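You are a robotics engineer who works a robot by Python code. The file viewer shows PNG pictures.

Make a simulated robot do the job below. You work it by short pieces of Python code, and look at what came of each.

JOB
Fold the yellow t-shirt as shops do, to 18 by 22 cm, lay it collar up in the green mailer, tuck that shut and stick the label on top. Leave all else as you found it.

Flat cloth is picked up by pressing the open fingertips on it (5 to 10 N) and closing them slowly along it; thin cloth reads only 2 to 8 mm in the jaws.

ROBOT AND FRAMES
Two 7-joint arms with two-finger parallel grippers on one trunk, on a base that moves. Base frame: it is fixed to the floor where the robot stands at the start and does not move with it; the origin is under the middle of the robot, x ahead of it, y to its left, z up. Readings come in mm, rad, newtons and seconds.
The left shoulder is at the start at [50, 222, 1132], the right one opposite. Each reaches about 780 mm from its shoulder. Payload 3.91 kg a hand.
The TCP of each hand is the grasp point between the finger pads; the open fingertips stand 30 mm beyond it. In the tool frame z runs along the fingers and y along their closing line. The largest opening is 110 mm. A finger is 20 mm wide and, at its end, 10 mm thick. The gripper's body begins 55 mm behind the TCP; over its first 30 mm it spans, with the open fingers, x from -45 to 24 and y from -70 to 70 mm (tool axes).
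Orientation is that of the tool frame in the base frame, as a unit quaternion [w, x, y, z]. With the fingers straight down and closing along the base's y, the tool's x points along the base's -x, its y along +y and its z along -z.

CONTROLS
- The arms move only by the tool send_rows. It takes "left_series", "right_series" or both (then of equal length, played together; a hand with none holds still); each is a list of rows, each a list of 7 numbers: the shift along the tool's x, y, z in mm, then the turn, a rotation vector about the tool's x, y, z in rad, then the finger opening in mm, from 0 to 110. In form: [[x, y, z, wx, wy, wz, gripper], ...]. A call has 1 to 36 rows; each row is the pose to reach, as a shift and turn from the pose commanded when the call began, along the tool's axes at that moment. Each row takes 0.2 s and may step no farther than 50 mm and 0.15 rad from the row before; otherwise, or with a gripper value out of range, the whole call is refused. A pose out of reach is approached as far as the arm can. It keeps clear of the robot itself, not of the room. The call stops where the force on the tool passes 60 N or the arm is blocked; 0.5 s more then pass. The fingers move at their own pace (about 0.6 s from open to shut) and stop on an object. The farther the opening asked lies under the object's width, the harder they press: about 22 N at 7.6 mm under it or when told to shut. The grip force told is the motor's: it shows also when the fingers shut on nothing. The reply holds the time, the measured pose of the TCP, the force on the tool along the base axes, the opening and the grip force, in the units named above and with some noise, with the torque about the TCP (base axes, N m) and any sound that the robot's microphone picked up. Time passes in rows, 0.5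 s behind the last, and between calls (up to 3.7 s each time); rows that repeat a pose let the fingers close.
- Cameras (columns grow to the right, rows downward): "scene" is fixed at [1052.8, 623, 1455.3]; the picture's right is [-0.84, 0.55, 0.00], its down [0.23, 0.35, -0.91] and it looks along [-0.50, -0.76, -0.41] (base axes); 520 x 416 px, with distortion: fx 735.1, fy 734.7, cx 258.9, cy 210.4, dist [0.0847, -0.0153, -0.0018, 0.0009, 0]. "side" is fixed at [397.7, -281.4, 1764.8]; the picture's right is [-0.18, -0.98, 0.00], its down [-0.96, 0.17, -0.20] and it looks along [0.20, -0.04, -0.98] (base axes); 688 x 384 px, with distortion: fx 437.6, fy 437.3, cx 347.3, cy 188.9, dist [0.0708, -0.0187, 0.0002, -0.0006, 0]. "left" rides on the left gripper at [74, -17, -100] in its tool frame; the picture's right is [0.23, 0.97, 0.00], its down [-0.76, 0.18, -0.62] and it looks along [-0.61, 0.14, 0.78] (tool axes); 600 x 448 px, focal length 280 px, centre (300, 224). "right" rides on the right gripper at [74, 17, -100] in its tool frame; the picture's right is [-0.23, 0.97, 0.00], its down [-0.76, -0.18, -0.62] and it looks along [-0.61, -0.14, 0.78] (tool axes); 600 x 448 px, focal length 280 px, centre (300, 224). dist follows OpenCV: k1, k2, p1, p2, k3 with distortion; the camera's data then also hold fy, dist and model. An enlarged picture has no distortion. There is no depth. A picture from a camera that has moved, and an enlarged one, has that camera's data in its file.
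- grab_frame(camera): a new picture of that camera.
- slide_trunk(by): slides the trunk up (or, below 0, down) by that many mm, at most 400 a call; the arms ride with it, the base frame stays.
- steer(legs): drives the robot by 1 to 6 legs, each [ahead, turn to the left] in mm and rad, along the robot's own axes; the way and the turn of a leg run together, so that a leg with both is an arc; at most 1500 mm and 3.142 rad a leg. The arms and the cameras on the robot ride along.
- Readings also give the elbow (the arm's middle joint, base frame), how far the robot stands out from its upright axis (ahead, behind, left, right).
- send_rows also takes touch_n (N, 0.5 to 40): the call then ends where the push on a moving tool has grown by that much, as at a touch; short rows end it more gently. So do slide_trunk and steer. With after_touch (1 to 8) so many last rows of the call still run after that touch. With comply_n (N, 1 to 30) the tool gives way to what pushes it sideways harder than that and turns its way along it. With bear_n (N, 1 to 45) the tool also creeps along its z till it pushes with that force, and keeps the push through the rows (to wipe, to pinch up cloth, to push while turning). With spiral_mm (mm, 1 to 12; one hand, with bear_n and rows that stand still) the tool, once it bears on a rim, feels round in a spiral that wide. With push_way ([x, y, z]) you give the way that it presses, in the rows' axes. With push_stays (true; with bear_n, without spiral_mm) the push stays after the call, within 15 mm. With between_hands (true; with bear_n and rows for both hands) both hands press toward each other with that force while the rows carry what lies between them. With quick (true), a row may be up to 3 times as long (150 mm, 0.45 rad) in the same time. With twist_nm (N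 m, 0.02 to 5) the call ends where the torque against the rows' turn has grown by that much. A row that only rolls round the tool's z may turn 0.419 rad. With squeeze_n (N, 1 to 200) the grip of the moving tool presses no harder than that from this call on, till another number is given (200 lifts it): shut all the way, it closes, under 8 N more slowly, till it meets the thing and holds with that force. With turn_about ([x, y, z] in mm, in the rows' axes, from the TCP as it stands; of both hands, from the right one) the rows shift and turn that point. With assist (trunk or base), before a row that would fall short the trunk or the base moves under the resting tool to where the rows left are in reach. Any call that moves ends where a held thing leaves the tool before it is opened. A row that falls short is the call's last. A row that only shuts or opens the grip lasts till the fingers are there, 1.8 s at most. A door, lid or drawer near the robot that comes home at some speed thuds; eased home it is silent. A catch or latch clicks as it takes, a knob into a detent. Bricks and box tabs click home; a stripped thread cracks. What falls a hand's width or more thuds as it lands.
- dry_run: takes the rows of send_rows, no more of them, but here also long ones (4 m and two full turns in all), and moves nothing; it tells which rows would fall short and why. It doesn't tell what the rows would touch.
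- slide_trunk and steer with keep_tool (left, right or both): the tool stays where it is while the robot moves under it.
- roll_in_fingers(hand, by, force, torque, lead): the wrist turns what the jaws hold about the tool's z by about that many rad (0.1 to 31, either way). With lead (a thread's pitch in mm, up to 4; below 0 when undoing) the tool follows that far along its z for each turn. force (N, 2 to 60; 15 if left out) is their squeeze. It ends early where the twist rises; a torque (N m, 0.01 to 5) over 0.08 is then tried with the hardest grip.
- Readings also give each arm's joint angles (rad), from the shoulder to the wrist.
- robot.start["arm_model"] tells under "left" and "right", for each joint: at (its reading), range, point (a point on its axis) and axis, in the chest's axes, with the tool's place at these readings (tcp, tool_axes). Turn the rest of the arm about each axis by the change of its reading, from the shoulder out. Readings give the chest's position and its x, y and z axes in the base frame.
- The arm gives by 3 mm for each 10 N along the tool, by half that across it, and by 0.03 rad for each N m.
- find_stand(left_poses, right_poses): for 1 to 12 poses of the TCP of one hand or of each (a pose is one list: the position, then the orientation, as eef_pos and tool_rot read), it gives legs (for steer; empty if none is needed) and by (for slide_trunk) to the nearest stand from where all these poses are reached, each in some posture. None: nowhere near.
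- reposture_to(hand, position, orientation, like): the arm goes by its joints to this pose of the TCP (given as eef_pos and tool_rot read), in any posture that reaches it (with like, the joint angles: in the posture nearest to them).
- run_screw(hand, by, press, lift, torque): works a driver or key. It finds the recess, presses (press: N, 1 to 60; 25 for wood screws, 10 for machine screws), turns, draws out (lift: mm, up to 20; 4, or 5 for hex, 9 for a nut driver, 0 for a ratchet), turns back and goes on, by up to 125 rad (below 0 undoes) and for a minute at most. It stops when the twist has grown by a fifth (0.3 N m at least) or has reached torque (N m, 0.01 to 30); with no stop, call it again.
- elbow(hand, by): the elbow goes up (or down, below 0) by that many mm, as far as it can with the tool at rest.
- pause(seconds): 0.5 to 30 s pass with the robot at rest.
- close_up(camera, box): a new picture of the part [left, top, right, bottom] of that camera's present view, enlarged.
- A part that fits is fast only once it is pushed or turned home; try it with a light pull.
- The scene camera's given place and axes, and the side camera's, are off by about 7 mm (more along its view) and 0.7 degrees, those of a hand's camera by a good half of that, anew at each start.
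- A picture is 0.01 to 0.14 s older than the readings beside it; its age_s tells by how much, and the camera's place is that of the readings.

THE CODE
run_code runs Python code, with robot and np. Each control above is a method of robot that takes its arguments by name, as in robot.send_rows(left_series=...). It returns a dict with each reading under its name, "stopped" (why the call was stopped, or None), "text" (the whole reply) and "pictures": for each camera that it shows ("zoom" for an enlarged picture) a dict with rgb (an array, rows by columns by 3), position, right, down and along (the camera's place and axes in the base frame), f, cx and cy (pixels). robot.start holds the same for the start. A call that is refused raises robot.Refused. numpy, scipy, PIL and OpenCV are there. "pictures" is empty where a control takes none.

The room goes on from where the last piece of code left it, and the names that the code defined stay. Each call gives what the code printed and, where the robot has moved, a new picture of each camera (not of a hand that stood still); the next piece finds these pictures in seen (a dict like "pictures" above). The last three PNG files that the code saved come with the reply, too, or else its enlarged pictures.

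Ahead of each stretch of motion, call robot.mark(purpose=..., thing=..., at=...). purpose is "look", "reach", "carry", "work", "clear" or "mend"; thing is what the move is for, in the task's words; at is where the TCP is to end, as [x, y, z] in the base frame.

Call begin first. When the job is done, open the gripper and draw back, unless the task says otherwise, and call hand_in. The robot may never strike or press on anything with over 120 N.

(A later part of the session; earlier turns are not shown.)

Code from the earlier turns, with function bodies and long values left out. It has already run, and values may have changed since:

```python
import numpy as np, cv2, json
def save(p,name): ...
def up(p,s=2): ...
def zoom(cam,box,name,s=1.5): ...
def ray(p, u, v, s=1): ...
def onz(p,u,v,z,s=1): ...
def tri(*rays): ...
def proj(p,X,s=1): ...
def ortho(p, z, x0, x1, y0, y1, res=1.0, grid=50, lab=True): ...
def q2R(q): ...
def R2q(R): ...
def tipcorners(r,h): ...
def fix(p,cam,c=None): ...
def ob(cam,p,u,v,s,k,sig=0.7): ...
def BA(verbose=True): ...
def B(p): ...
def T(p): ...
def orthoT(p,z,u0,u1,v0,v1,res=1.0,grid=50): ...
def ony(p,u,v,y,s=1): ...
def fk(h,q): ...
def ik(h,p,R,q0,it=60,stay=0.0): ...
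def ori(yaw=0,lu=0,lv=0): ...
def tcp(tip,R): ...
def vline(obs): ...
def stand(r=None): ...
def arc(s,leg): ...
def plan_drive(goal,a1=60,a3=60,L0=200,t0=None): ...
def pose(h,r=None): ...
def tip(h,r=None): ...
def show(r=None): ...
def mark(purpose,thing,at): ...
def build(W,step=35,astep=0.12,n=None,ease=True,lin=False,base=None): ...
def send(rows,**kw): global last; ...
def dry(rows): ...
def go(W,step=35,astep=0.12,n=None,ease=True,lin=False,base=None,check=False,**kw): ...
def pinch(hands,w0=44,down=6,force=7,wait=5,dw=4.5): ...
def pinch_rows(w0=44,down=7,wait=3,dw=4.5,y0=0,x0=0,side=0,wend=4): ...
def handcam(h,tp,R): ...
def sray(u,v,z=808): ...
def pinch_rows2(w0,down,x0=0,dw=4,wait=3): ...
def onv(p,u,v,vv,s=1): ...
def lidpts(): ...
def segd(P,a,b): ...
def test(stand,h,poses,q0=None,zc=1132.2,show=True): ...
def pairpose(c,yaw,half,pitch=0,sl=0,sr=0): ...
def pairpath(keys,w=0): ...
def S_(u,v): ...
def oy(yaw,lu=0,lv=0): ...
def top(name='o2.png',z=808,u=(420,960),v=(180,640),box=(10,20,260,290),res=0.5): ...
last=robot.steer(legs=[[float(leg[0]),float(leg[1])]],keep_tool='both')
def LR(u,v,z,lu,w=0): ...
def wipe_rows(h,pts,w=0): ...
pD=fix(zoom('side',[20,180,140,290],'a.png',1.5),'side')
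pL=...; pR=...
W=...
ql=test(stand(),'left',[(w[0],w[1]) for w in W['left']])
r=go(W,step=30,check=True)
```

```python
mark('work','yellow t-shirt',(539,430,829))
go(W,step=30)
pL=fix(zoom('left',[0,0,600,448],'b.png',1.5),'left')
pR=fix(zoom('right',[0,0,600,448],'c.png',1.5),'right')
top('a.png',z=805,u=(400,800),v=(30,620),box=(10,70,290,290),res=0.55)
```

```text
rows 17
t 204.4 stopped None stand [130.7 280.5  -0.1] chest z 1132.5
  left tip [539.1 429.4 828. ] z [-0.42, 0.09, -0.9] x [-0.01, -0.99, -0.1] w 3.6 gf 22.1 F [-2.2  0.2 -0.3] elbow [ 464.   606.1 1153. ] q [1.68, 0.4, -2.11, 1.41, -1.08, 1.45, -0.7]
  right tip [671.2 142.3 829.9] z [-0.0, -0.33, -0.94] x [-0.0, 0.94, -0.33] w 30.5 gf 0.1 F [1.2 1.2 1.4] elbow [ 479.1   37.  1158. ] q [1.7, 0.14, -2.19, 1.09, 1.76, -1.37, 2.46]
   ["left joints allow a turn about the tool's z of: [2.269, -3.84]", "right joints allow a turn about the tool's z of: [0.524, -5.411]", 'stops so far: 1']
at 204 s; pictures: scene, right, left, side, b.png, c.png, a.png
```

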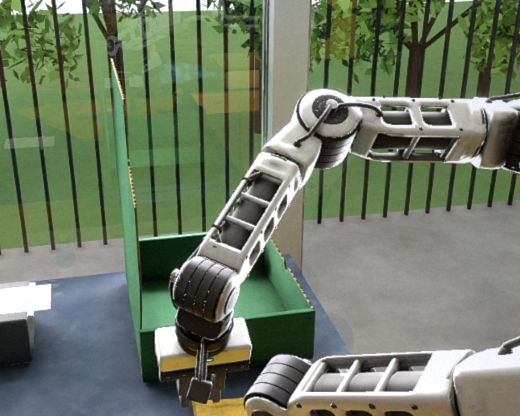

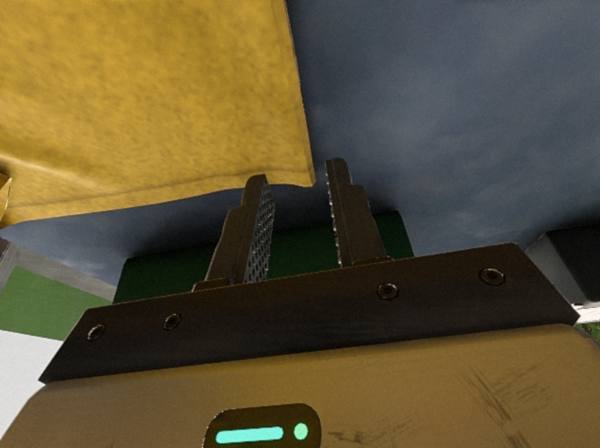

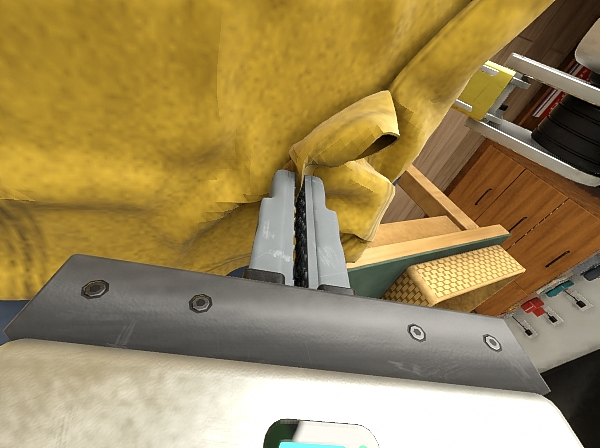

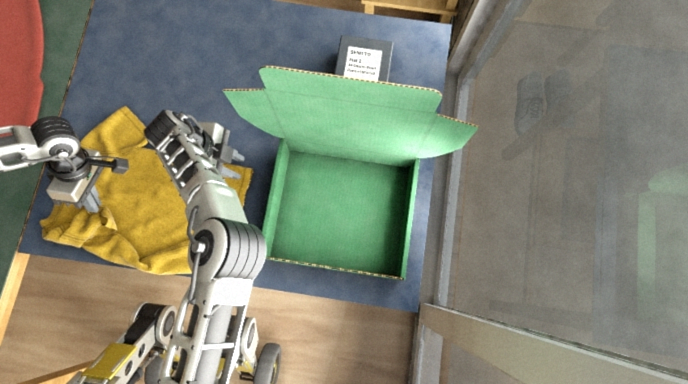

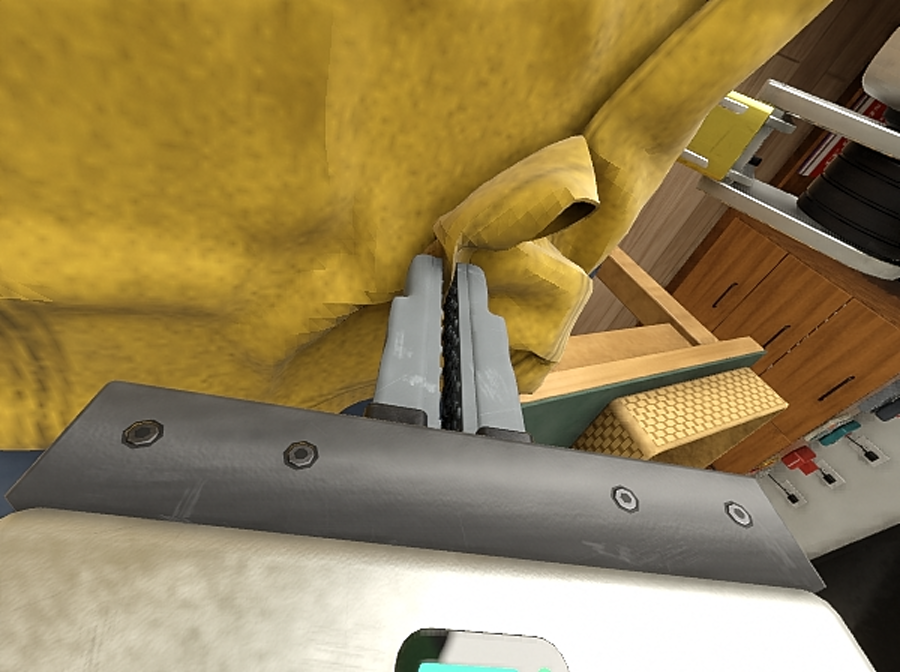

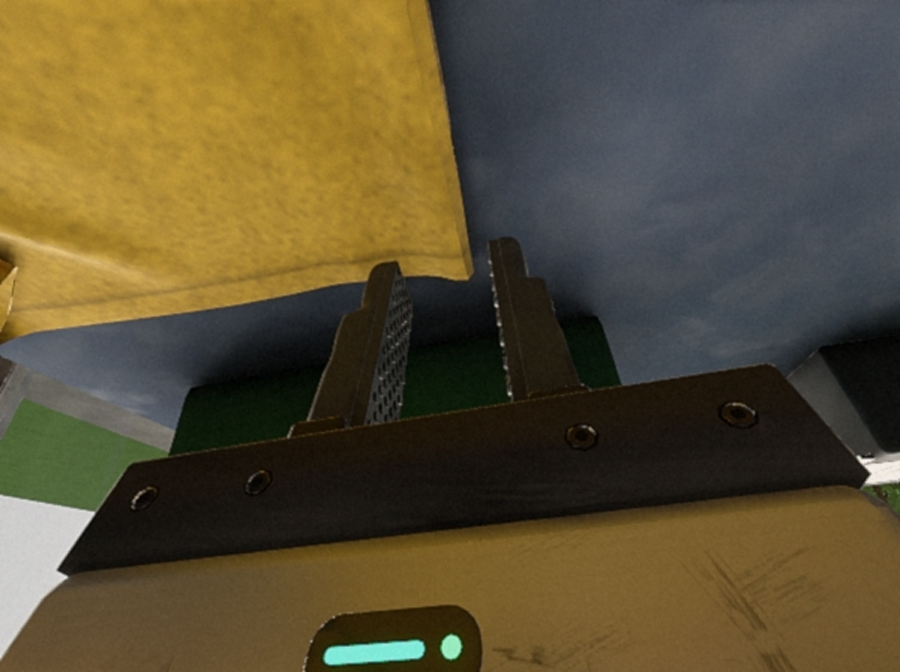

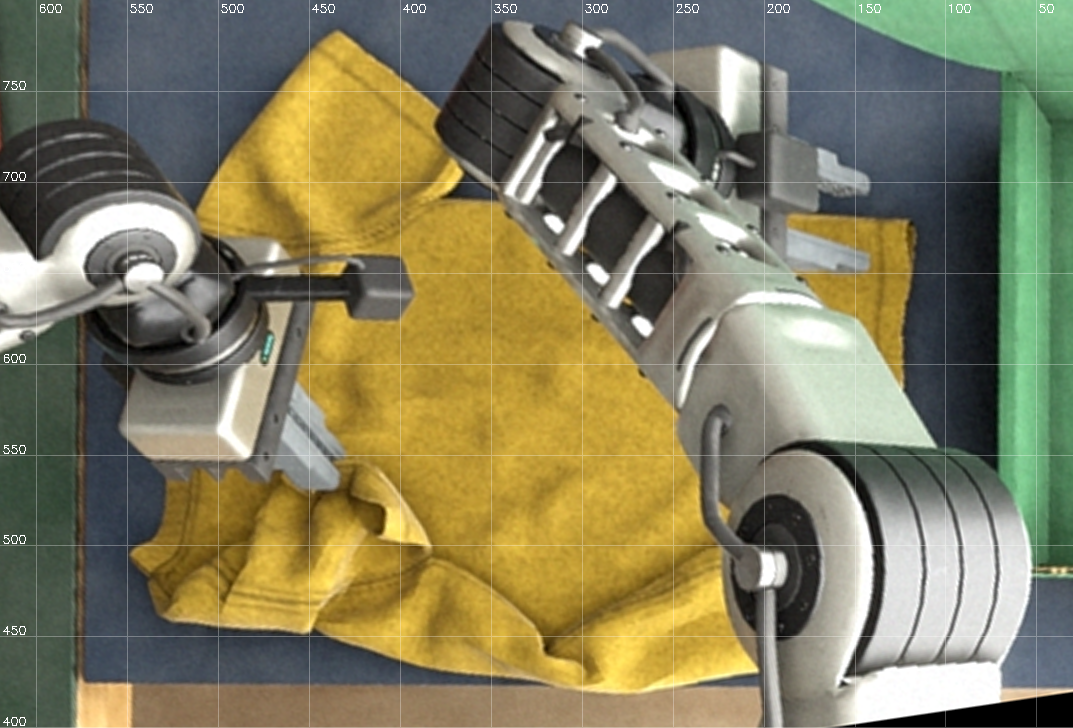

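```python
pD=fix(zoom('side',[25,175,200,295],'a.png',1.5),'side')
pL=fix(zoom('left',[220,0,520,300],'b.png',1.5),'left')
pR=fix(zoom('right',[0,100,200,260],'c.png',1.5),'right')
```

```text
at 204 s; pictures: a.png, b.png, c.png
```

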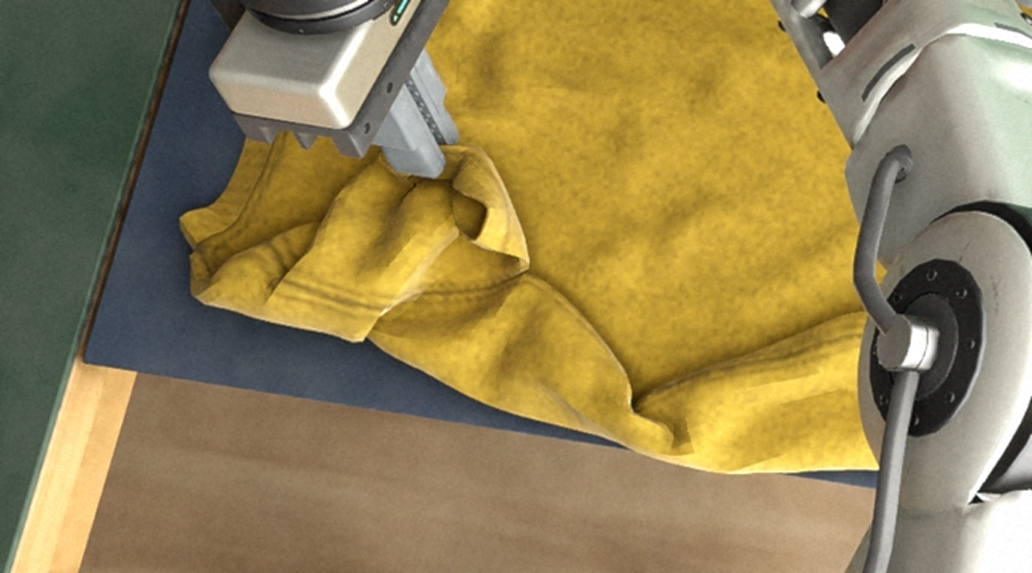

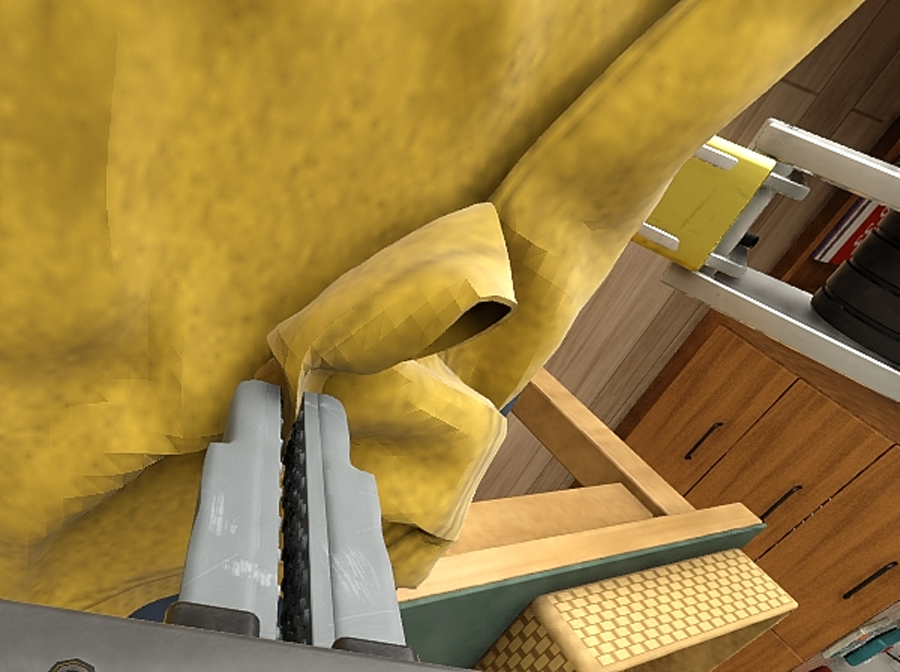

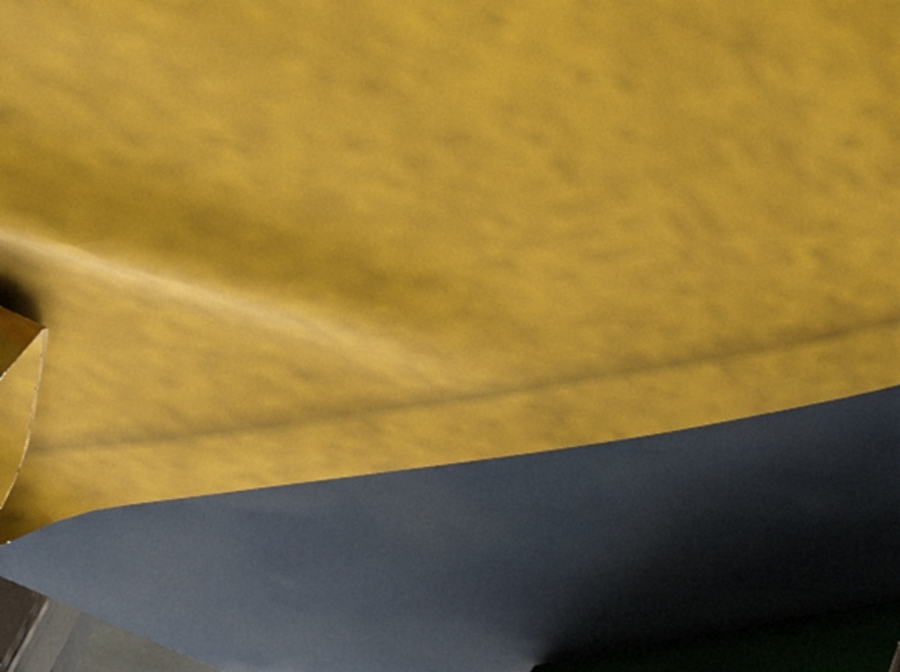

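```python
pD=fix(zoom('side',[80,90,180,170],'a.png',1.5),'side')
q0=np.array(last['left_joint angles'])
for su in (131,160,176,190):
    print(su)
    S_=(su,280.5,0)
    test(S_,'left',[((772,433,803),ori(90,3,10))],q0)
    test(S_,'left',[((620,440,950),ori(90,-10,0)),((540,443,910),ori(90,-18,0)),((491,446,845),ori(90,-22,0))],q0)
    test(S_,'right',[((672,142,805),ori(-90,3,19)),((610,145,875),ori(-90,-10,10)),((566,147,828),ori(-90,-22,5))])
```

```text
131
left (772, 433, 803) err 22 0.04 [1.39, -0.02, -1.92, 0.07, -1.04, 1.38, -1.52] elbow [ 472.3  479.2 1072.9] lid clr 313
left (620, 440, 950) err 0 0.00 [2.04, 0.62, -2.08, 1.75, -1.38, 1.21, -0.54] elbow [ 410.5  661.5 1237.4] lid clr 319
left (540, 443, 910) err 0 0.00 [2.1, 0.74, -2.22, 2.22, -1.75, 1.08, -0.1] elbow [ 385.9  692.1 1237.6] lid clr 376
left (491, 446, 845) err 0 0.00 [1.94, 0.73, -2.34, 2.4, -2.21, 1.09, 0.27] elbow [ 401.8  690.5 1202.5] lid clr 420
right (672, 142, 805) err 0 0.00 [1.61, 0.09, -2.19, 0.95, 1.79, -1.38, 2.39] elbow [ 479.2   48.8 1133.2] lid clr 64
right (610, 145, 875) err 0 0.00 [1.93, 0.4, -2.19, 1.72, 1.62, -1.17, 2.81] elbow [ 447.6  -41.9 1220.9] lid clr 131
right (566, 147, 828) err 0 0.00 [1.23, 0.68, -1.55, 2.06, 0.85, -1.54, 2.95] elbow [ 410.7 -114.  1051.3] lid clr 211
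160
left (772, 433, 803) err 0 0.00 [1.43, 0.08, -1.93, 0.29, -1.07, 1.35, -1.42] elbow [ 504.   508.2 1082.5] lid clr 313
left (620, 440, 950) err 0 0.00 [2.08, 0.67, -2.1, 1.88, -1.4, 1.2, -0.46] elbow [ 428.5  672.9 1242.8] lid clr 319
left (540, 443, 910) err 0 0.00 [2.12, 0.77, -2.23, 2.33, -1.79, 1.1, -0.01] elbow [ 408.4  697.5 1240.2] lid clr 376
left (491, 446, 845) err 5 0.02 [1.88, 0.75, -2.3, 2.47, -2.24, 1.17, 0.31] elbow [ 430.7  694.9 1189.7] lid clr 413
right (672, 142, 805) err 0 0.00 [1.66, 0.15, -2.2, 1.16, 1.77, -1.35, 2.52] elbow [ 506.5   29.6 1147.8] lid clr 60
right (610, 145, 875) err 0 0.00 [1.96, 0.42, -2.2, 1.85, 1.59, -1.17, 2.9] elbow [ 471.3  -49.6 1227.6] lid clr 131
right (566, 147, 828) err 0 0.00 [1.09, 0.7, -1.43, 2.16, 0.77, -1.65, 2.96] elbow [ 424.5 -117.8 1022.8] lid clr 211
176
left (772, 433, 803) err 0 0.00 [1.48, 0.23, -1.95, 0.62, -1.1, 1.26, -1.26] elbow [ 518.2  552.6 1099.1] lid clr 313
left (620, 440, 950) err 0 0.00 [2.1, 0.69, -2.1, 1.95, -1.42, 1.2, -0.42] elbow [ 439.1  678.7 1244.3] lid clr 319
left (540, 443, 910) err 0 0.00 [2.13, 0.78, -2.23, 2.39, -1.81, 1.12, 0.03] elbow [ 421.5  700.4 1240.2] lid clr 376
left (491, 446, 845) err 14 0.05 [1.77, 0.79, -2.18, 2.47, -2.22, 1.26, 0.26] elbow [ 445.8  701.9 1163.8] lid clr 399
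right (672, 142, 805) err 0 0.00 [1.69, 0.18, -2.21, 1.26, 1.76, -1.34, 2.58] elbow [ 521.2   21.3 1154.5] lid clr 58
right (610, 145, 875) err 0 0.00 [1.98, 0.44, -2.21, 1.91, 1.57, -1.17, 2.96] elbow [ 484.6  -53.  1230.8] lid clr 131
right (566, 147, 828) err 0 0.00 [0.99, 0.7, -1.36, 2.22, 0.72, -1.72, 2.95] elbow [ 430.2 -117.8 1004.6] lid clr 211
190
left (772, 433, 803) err 0 0.00 [1.51, 0.3, -1.96, 0.79, -1.12, 1.22, -1.18] elbow [ 528.5  574.2 1107.4] lid clr 313
left (620, 440, 950) err 0 0.00 [2.11, 0.71, -2.1, 2.0, -1.43, 1.2, -0.38] elbow [ 448.2  683.5 1245.9] lid clr 319
left (540, 443, 910) err 0 0.00 [2.14, 0.79, -2.23, 2.44, -1.83, 1.13, 0.08] elbow [ 433.3  702.2 1240.8] lid clr 376
left (491, 446, 845) err 22 0.08 [1.67, 0.8, -2.09, 2.47, -2.2, 1.34, 0.23] elbow [ 460.   703.8 1143.6] lid clr 388
right (672, 142, 805) err 0 0.00 [1.7, 0.2, -2.22, 1.34, 1.75, -1.33, 2.63] elbow [ 533.9   15.  1159.7] lid clr 55
right (610, 145, 875) err 0 0.00 [1.65, 0.59, -1.82, 1.97, 1.35, -1.5, 2.96] elbow [ 498.3  -90.1 1148.8] lid clr 130
right (566, 147, 828) err 0 0.00 [0.93, 0.69, -1.31, 2.27, 0.69, -1.77, 2.94] elbow [ 435.8 -117.2  991.3] lid clr 211
at 204 s; pictures: a.png
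```

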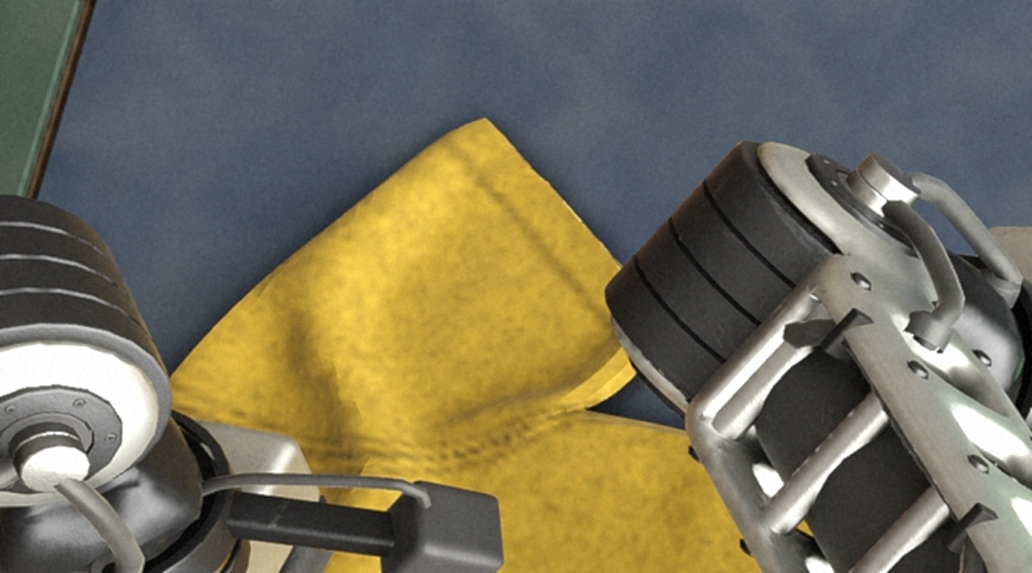

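```python
for px in [(486,119),(460,128),(400,170),(300,245),(560,195)]: print(T(onz(pD,*px,805,1.5)).round(1))
pR=fix(robot.grab_frame(camera='right')['pictures']['right'],'right')
for px in [(314,186),(310,150),(303,100)]: print('hem',T(onz(pR,*px,803,1)).round(1))
RL=oy(120,14,-3);RR=ori(-90,3,17)
W={'left':[((536,429,824),ori(90,25,-6),20),((556,429,838),ori(90,23,-4),26),((630,434,880),ori(98,12,3),32),((730,440,855),oy(116,12,-3),34),((763,442,822),RL,34)],
   'right':[((671,142,830),ori(-90,0,19),30),((671,142,830),ori(-90,0,19),30),((672,140,828),ori(-90,1,19),32),((674,137,825),ori(-90,2,18),32),((675,135,822),RR,32)]}
r=go(W,step=28,check=True)
if 'every row is in reach' in r['text']:
    mark('reach','yellow t-shirt',(763,442,822))
    go(W,step=28)
    pL=fix(zoom('left',[150,50,450,274],'b.png',1.5),'left')
    pR=fix(zoom('right',[150,50,450,274],'c.png',1.5),'right')
    top('a.png',z=805,u=(400,800),v=(30,620),box=(10,70,290,290),res=0.55)
```

```text
[782.4 433.7 805. ]
[778.2 441.3 805. ]
[761.2 457.  805. ]
[731.5 482.6 805. ]
[760.4 403.5 805. ]
hem [676.5 105.5 803. ]
hem [679.9 138.5 803. ]
hem [682.5 171.3 803. ]
rows 12
DRY every row is in reach
rows 12
t 207.2 stopped None stand [130.8 280.6  -0.1] chest z 1133.0
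  left tip [763.2 443.4 823.1] z [0.08, -0.23, -0.97] x [0.5, -0.83, 0.24] w 34.6 gf 0.1 F [-0.9 -1.1  1.6] elbow [ 474.8  565.4 1108. ] q [1.51, 0.26, -1.94, 0.61, -1.06, 1.16, -0.79]
  right tip [675.3 135.2 821.8] z [-0.04, -0.29, -0.96] x [-0.0, 0.96, -0.29] w 30.5 gf 0.1 F [ 1.4  1.  -0.6] elbow [ 479.4   32.9 1147. ] q [1.66, 0.15, -2.17, 1.02, 1.79, -1.37, 2.38]
   ["left joints allow a turn about the tool's z of: [2.269, -3.84]", "right joints allow a turn about the tool's z of: [0.698, -5.236]", 'stops so far: 1']
at 207 s; pictures: scene, right, left, side, b.png, c.png, a.png
```

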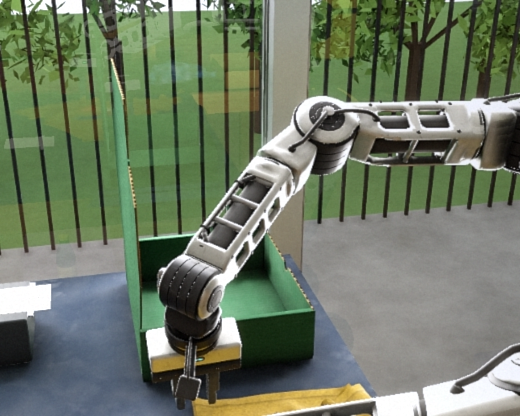

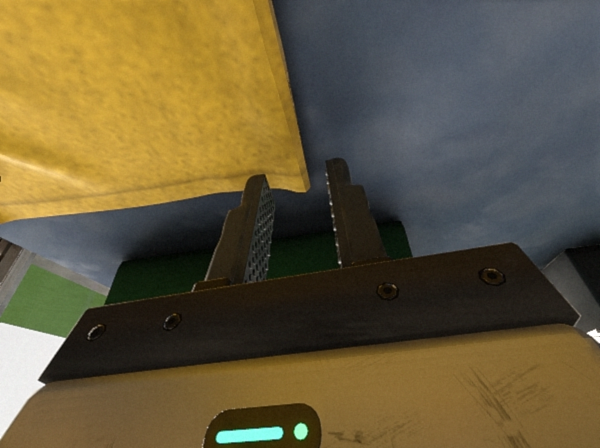

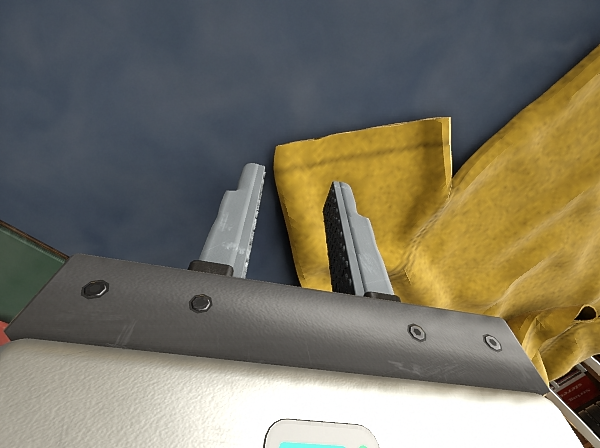

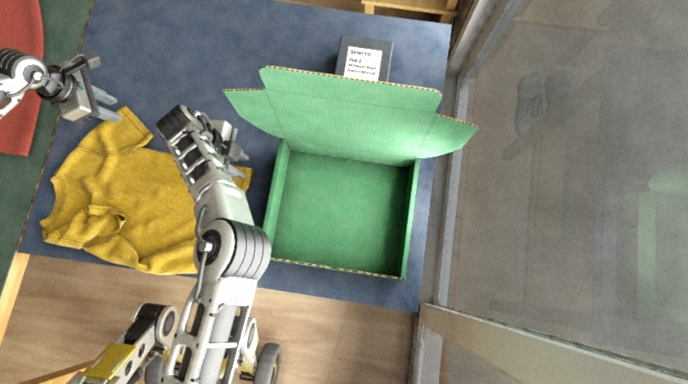

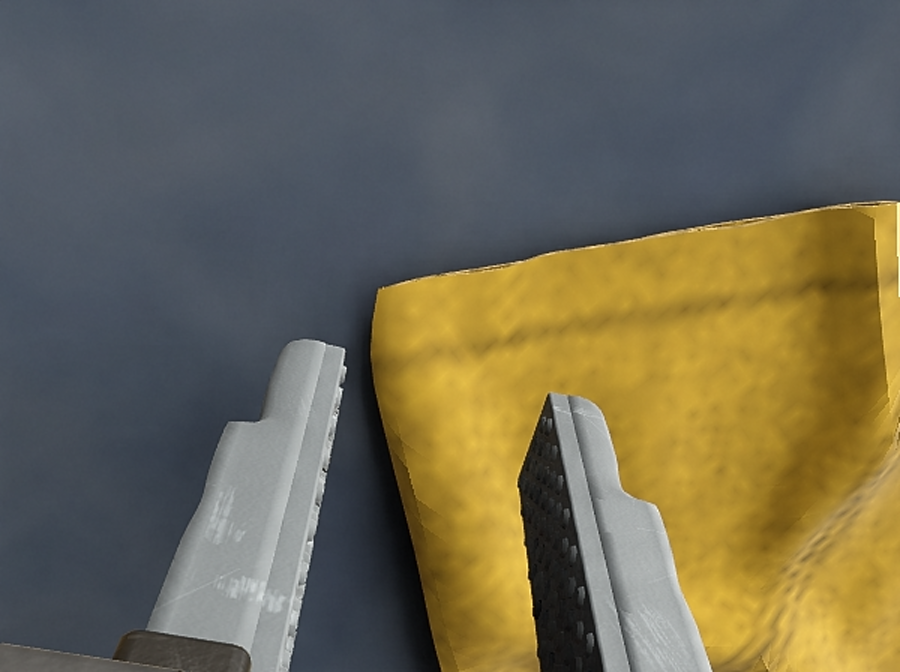

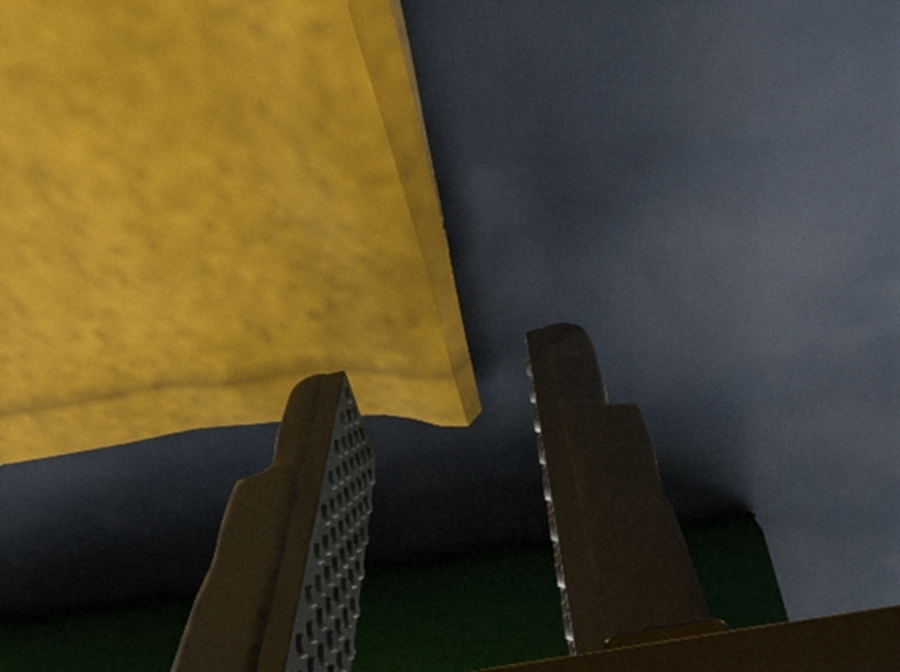

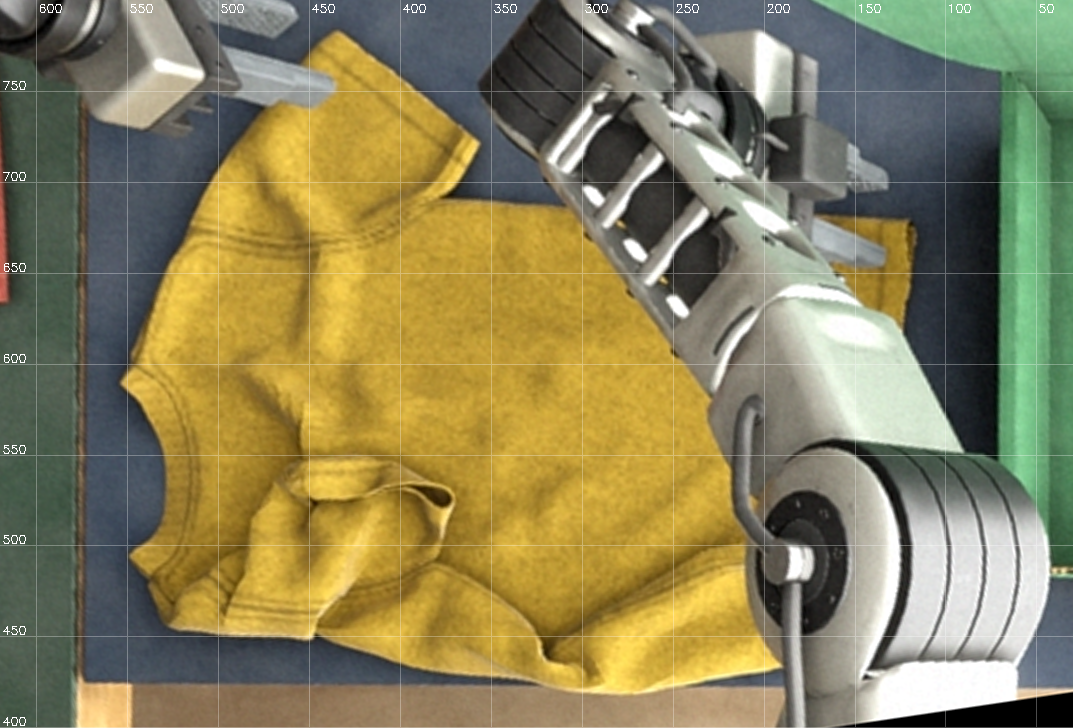

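```python
pD=fix(zoom('side',[35,190,150,262],'a.png',1.5),'side')
pL=fix(zoom('left',[490,280,600,400],'b.png',1.5),'left')
pS=fix(zoom('scene',[290,356,390,416],'c.png',1.8),'scene')
```

```text
at 207 s; pictures: a.png, b.png, c.png
```

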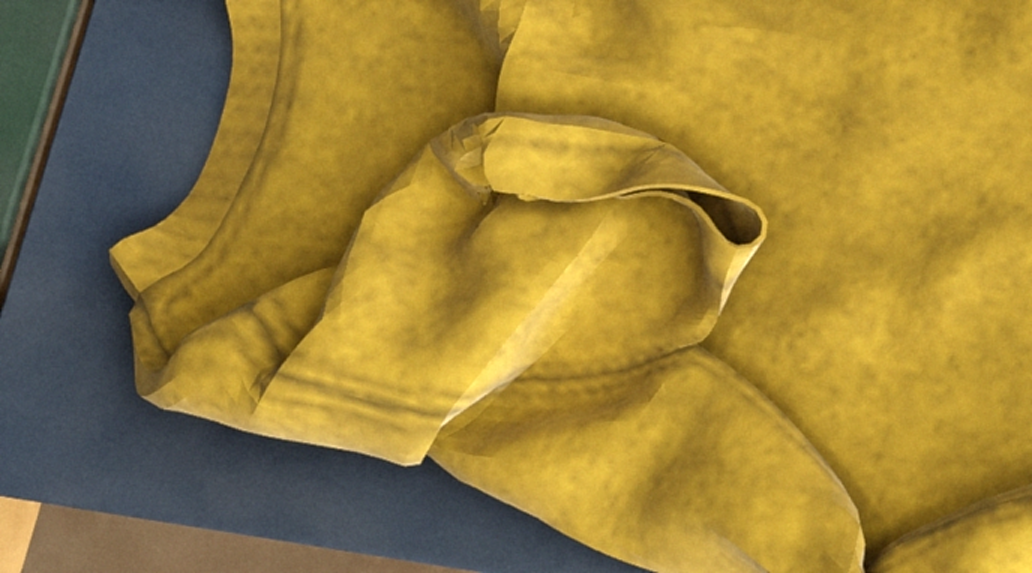

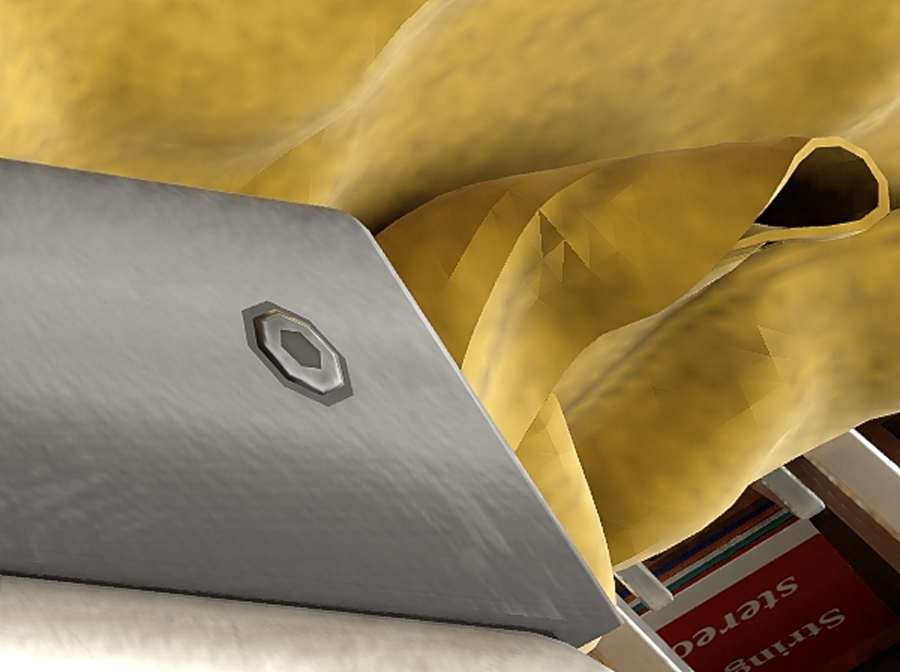

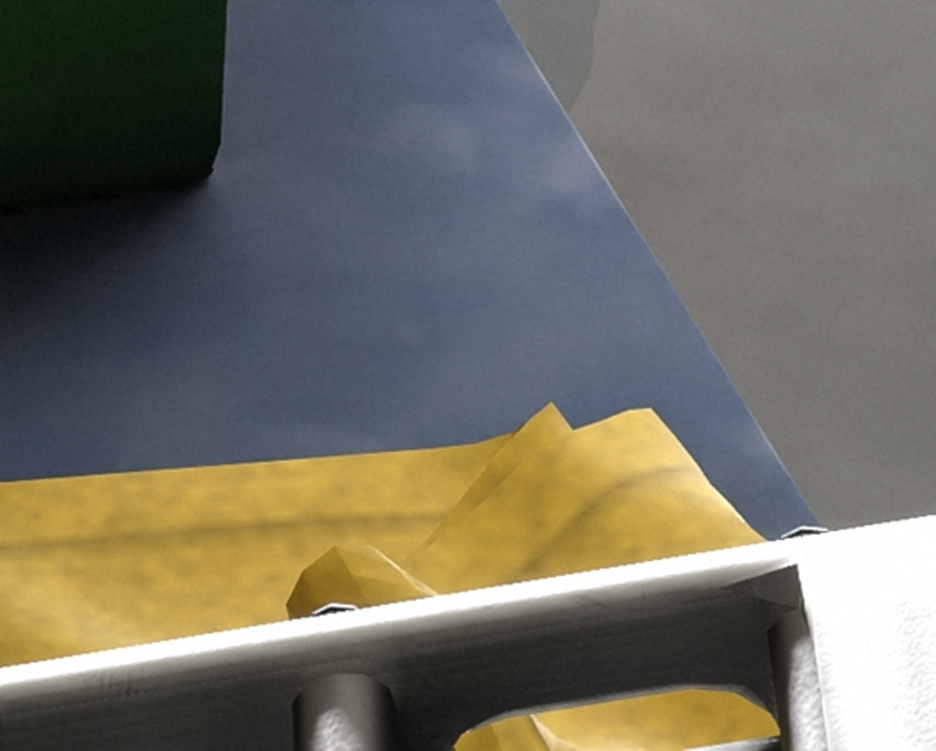

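```python
for a,b in [(ray(pD,742,243,1.5),ray(pL,884,205,1.5)),(ray(pD,762,215,1.5),ray(pL,830,138,1.5)),(ray(pD,445,420,1.5),ray(pL,553,395,1.5)),(ray(pD,415,462,1.5),ray(pL,610,600,1.5)),(ray(pD,665,143,1.5),ray(pL,540,210,1.5)),(ray(pD,620,198,1.5),ray(pL,600,340,1.5))]:
    X,e=tri(a,b);print(T(X).round(),e)
for px in [(490,117),(432,145),(487,200),(560,118),(560,200),(365,215)]: print(px,[T(onz(pD,*px,z,1.5)).round().tolist() for z in(810,825,840)])
print('hem flap')
for px in [(335,546),(290,605),(553,403),(645,408)]: print(px,[T(onz(pS,*px,z,1.8)).round().tolist() for z in(806,815,825,835)])
o=T(pD['position'])
for q in [(512,177),(500,180),(462,152),(445,143)]:
    q=np.array([*q,805.]);print(q,[(o+(q-o)*(z-o[2])/(805-o[2])).round().tolist() for z in(815,825,835)])
```

```text
[520. 365. 826.] [0.3, 0.3]
[529. 364. 820.] [0.3, 0.3]
[466. 426. 806.] [15.5, 15.5]
[451. 434. 821.] [4.6, 4.6]
[544. 397. 816.] [0.3, 0.3]
[527. 403. 824.] [1.1, 1.1]
(490, 117) [[545.0, 451.0, 810.0], [544.0, 442.0, 825.0], [542.0, 433.0, 840.0]]
(432, 145) [[535.0, 465.0, 810.0], [534.0, 455.0, 825.0], [533.0, 446.0, 840.0]]
(487, 200) [[522.0, 446.0, 810.0], [521.0, 437.0, 825.0], [520.0, 428.0, 840.0]]
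(560, 118) [[547.0, 432.0, 810.0], [546.0, 423.0, 825.0], [545.0, 414.0, 840.0]]
(560, 200) [[525.0, 426.0, 810.0], [524.0, 417.0, 825.0], [523.0, 408.0, 840.0]]
(365, 215) [[513.0, 478.0, 810.0], [512.0, 468.0, 825.0], [512.0, 459.0, 840.0]]
hem flap
(335, 546) [[498.0, 153.0, 806.0], [502.0, 164.0, 815.0], [506.0, 176.0, 825.0], [511.0, 188.0, 835.0]]
(290, 605) [[508.0, 164.0, 806.0], [512.0, 175.0, 815.0], [517.0, 187.0, 825.0], [521.0, 199.0, 835.0]]
(553, 403) [[454.0, 128.0, 806.0], [459.0, 139.0, 815.0], [464.0, 152.0, 825.0], [469.0, 164.0, 835.0]]
(645, 408) [[441.0, 133.0, 806.0], [446.0, 144.0, 815.0], [451.0, 156.0, 825.0], [457.0, 168.0, 835.0]]
[512. 177. 805.] [[512.0, 174.0, 815.0], [511.0, 171.0, 825.0], [511.0, 167.0, 835.0]]
[500. 180. 805.] [[500.0, 177.0, 815.0], [499.0, 174.0, 825.0], [499.0, 170.0, 835.0]]
[462. 152. 805.] [[462.0, 149.0, 815.0], [462.0, 146.0, 825.0], [462.0, 143.0, 835.0]]
[445. 143. 805.] [[445.0, 140.0, 815.0], [445.0, 137.0, 825.0], [446.0, 134.0, 835.0]]
at 207 s; pictures: none, as the robot has not moved
```

```python
W={'left':[((735,441,848),oy(115,10,-2),36),((630,434,868),ori(98,2,3),42),((550,429,852),ori(90,2,0),44),((533,428,832),ori(90,2,0),44)],
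   'right':[((660,142,842),ori(-89,2,16),32),((590,165,860),ori(-83,2,12),36),((520,183,848),ori(-77,2,8),36),((505,186,832),ori(-76,2,6),36)]}
r=go(W,step=30,check=True)
if 'every row is in reach' in r['text']:
    mark('mend','yellow t-shirt',(533,428,832))
    go(W,step=30)
    pL=fix(zoom('left',[150,50,450,274],'b.png',1.5),'left')
    pR=fix(zoom('right',[150,50,450,274],'c.png',1.5),'right')
    top('a.png',z=805,u=(400,800),v=(30,620),box=(10,70,290,290),res=0.55)
```

```text
rows 11
DRY every row is in reach
rows 11
t 209.8 stopped None stand [130.8 280.6  -0.1] chest z 1132.4
  left tip [533.  427.7 832.1] z [-0.04, -0.0, -1.0] x [0.0, -1.0, 0.0] w 44.6 gf 0.1 F [-1.  -0.4 -0.6] elbow [ 434.4  655.1 1195. ] q [1.86, 0.58, -2.21, 1.9, -1.44, 1.06, -0.37]
  right tip [504.9 187.  833.2] z [-0.04, -0.1, -0.99] x [-0.24, 0.97, -0.09] w 36.5 gf 0.1 F [ 1.3  0.5 -0.9] elbow [ 457.3  -35.  1193. ] q [1.83, 0.39, -2.14, 1.91, 1.68, -1.16, 2.75]
   ["left joints allow a turn about the tool's z of: [2.618, -3.491]", "right joints allow a turn about the tool's z of: [0.349, -5.76]", 'stops so far: 1']
at 210 s; pictures: scene, right, left, side, b.png, c.png, a.png
```

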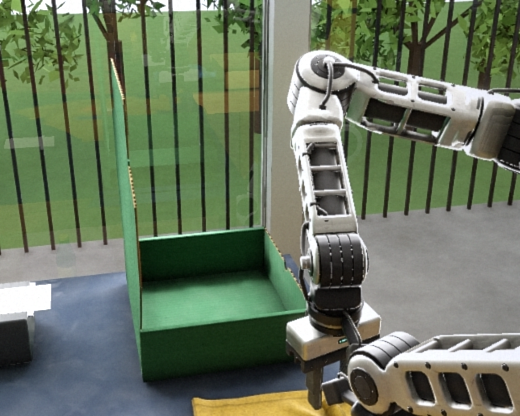

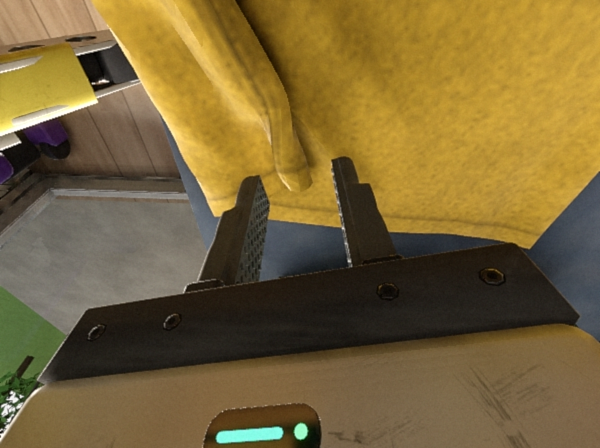

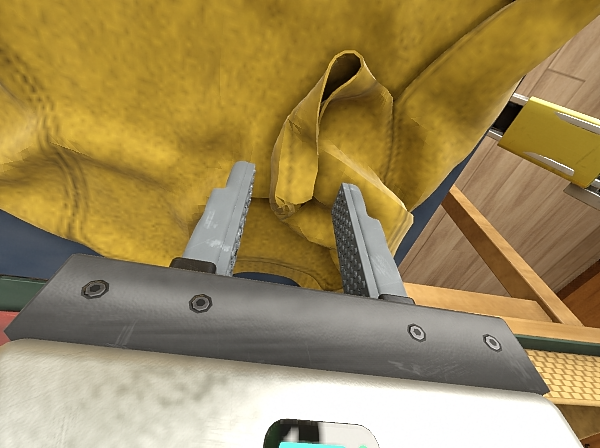

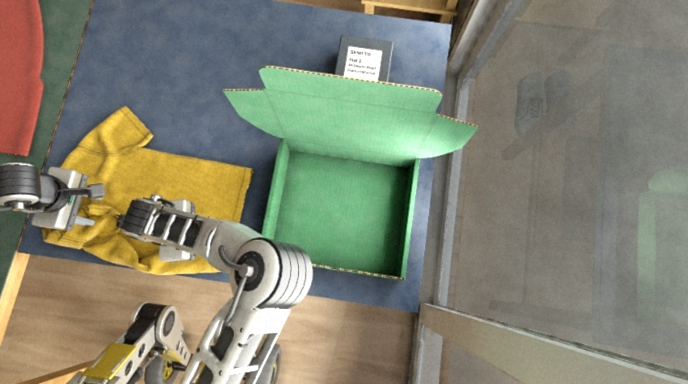

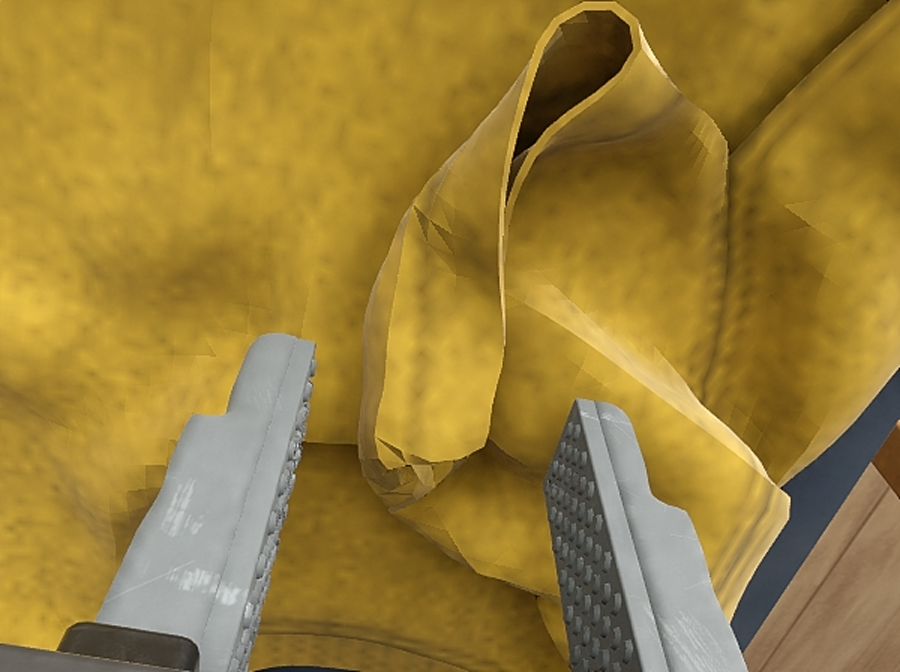

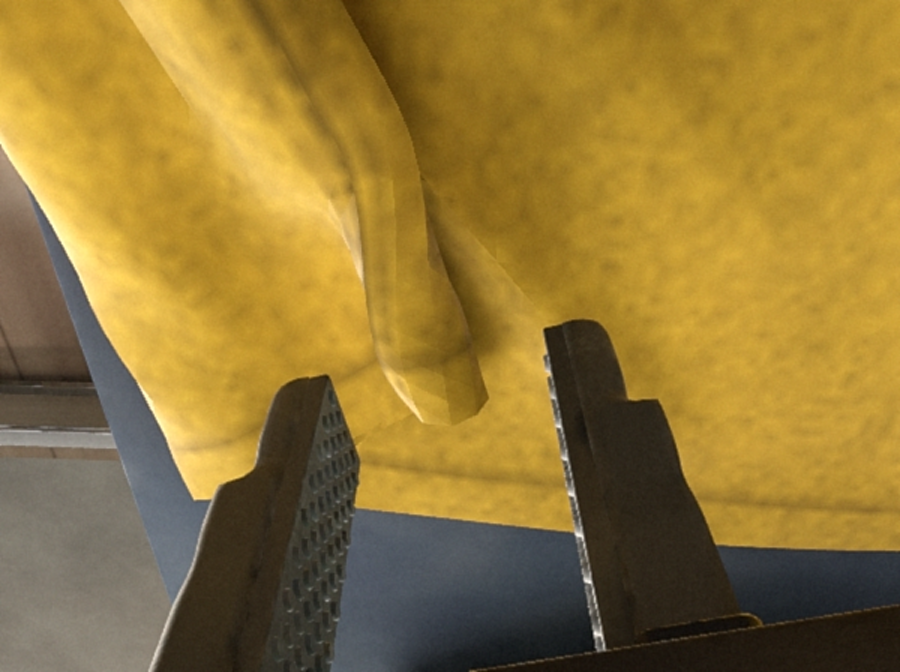

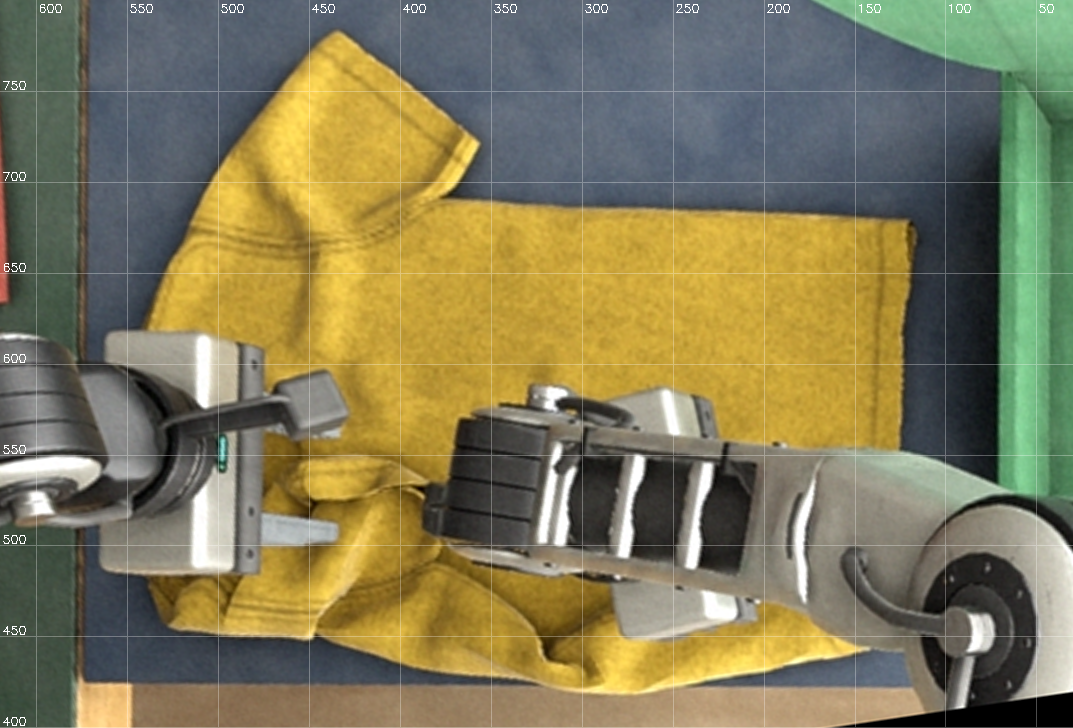

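```python
a,b=ori(90,2,0),ori(-76,2,6)
W={'left':[((533,432,812.5),a,44),((533,432,812),a,30),((533,432,812),a,14),((533,432,812),a,0),((533,432,812),a,0)],
   'right':[((505,184,811.5),b,36),((505,184,811),b,24),((505,184,811),b,12),((505,184,811),b,0),((505,184,811),b,0)]}
mark('mend','yellow t-shirt',(533,432,812))
go(W,step=9,ease=False,n=9)
print(last['left_grip_width'],last['right_grip_width'])
if last['left_grip_width']>2 and last['right_grip_width']>2:
    W={'left':[((550,438,822),ori(90,10,0),0),((576,446,823),ori(90,22,0),0)],
       'right':[((498,166,819),ori(-80,8,8),0),((484,146,820),ori(-85,14,10),0)]}
    r=go(W,step=10,check=True)
    if 'every row is in reach' in r['text']:
        mark('mend','yellow t-shirt',(576,446,823))
        go(W,step=10)
pL=fix(zoom('left',[150,0,550,300],'b.png',1.5),'left')
pR=fix(zoom('right',[100,0,500,300],'c.png',1.5),'right')
top('a.png',z=805,u=(400,800),v=(30,620),box=(10,70,290,290),res=0.55)
```

```text
rows 9
t 217.2 stopped None stand [130.8 280.6  -0.1] chest z 1131.6
  left tip [533.2 431.6 812.5] z [-0.03, 0.0, -1.0] x [0.0, -1.0, -0.0] w 4.1 gf 21.6 F [-0.2 -1.2  0.5] elbow [ 436.2  658.9 1175. ] q [1.79, 0.59, -2.18, 1.88, -1.5, 1.06, -0.37]
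  right tip [505.7 183.5 811.2] z [-0.04, -0.11, -0.99] x [-0.25, 0.96, -0.09] w 2.4 gf 22.0 F [-0.4  0.1 -0.3] elbow [ 461.1  -33.7 1180. ] q [1.78, 0.38, -2.17, 1.89, 1.64, -1.13, 2.74]
   ["left joints allow a turn about the tool's z of: [2.618, -3.491]", "right joints allow a turn about the tool's z of: [0.349, -5.76]", 'stops so far: 1']
4.1 2.4
rows 7
DRY every row is in reach
rows 7
t 219.0 stopped None stand [130.8 280.6  -0.1] chest z 1131.6
  left tip [575.7 446.1 823.1] z [-0.37, 0.0, -0.93] x [-0.01, -1.0, 0.0] w 4.1 gf 22.1 F [-1.  -1.1  0.1] elbow [ 459.1  620.3 1143. ] q [1.65, 0.45, -2.07, 1.31, -1.1, 1.42, -0.86]
  right tip [483.3 145.8 819.4] z [-0.24, -0.17, -0.96] x [-0.08, 0.98, -0.15] w 2.4 gf 21.8 F [ 0.9 -0.4 -1. ] elbow [ 454.6  -51.8 1176. ] q [1.78, 0.45, -2.17, 1.84, 1.83, -1.27, 2.74]
   ["left joints allow a turn about the tool's z of: [2.094, -4.014]", "right joints allow a turn about the tool's z of: [0.349, -5.76]", 'stops so far: 1']
at 219 s; pictures: scene, right, left, side, b.png, c.png, a.png
```

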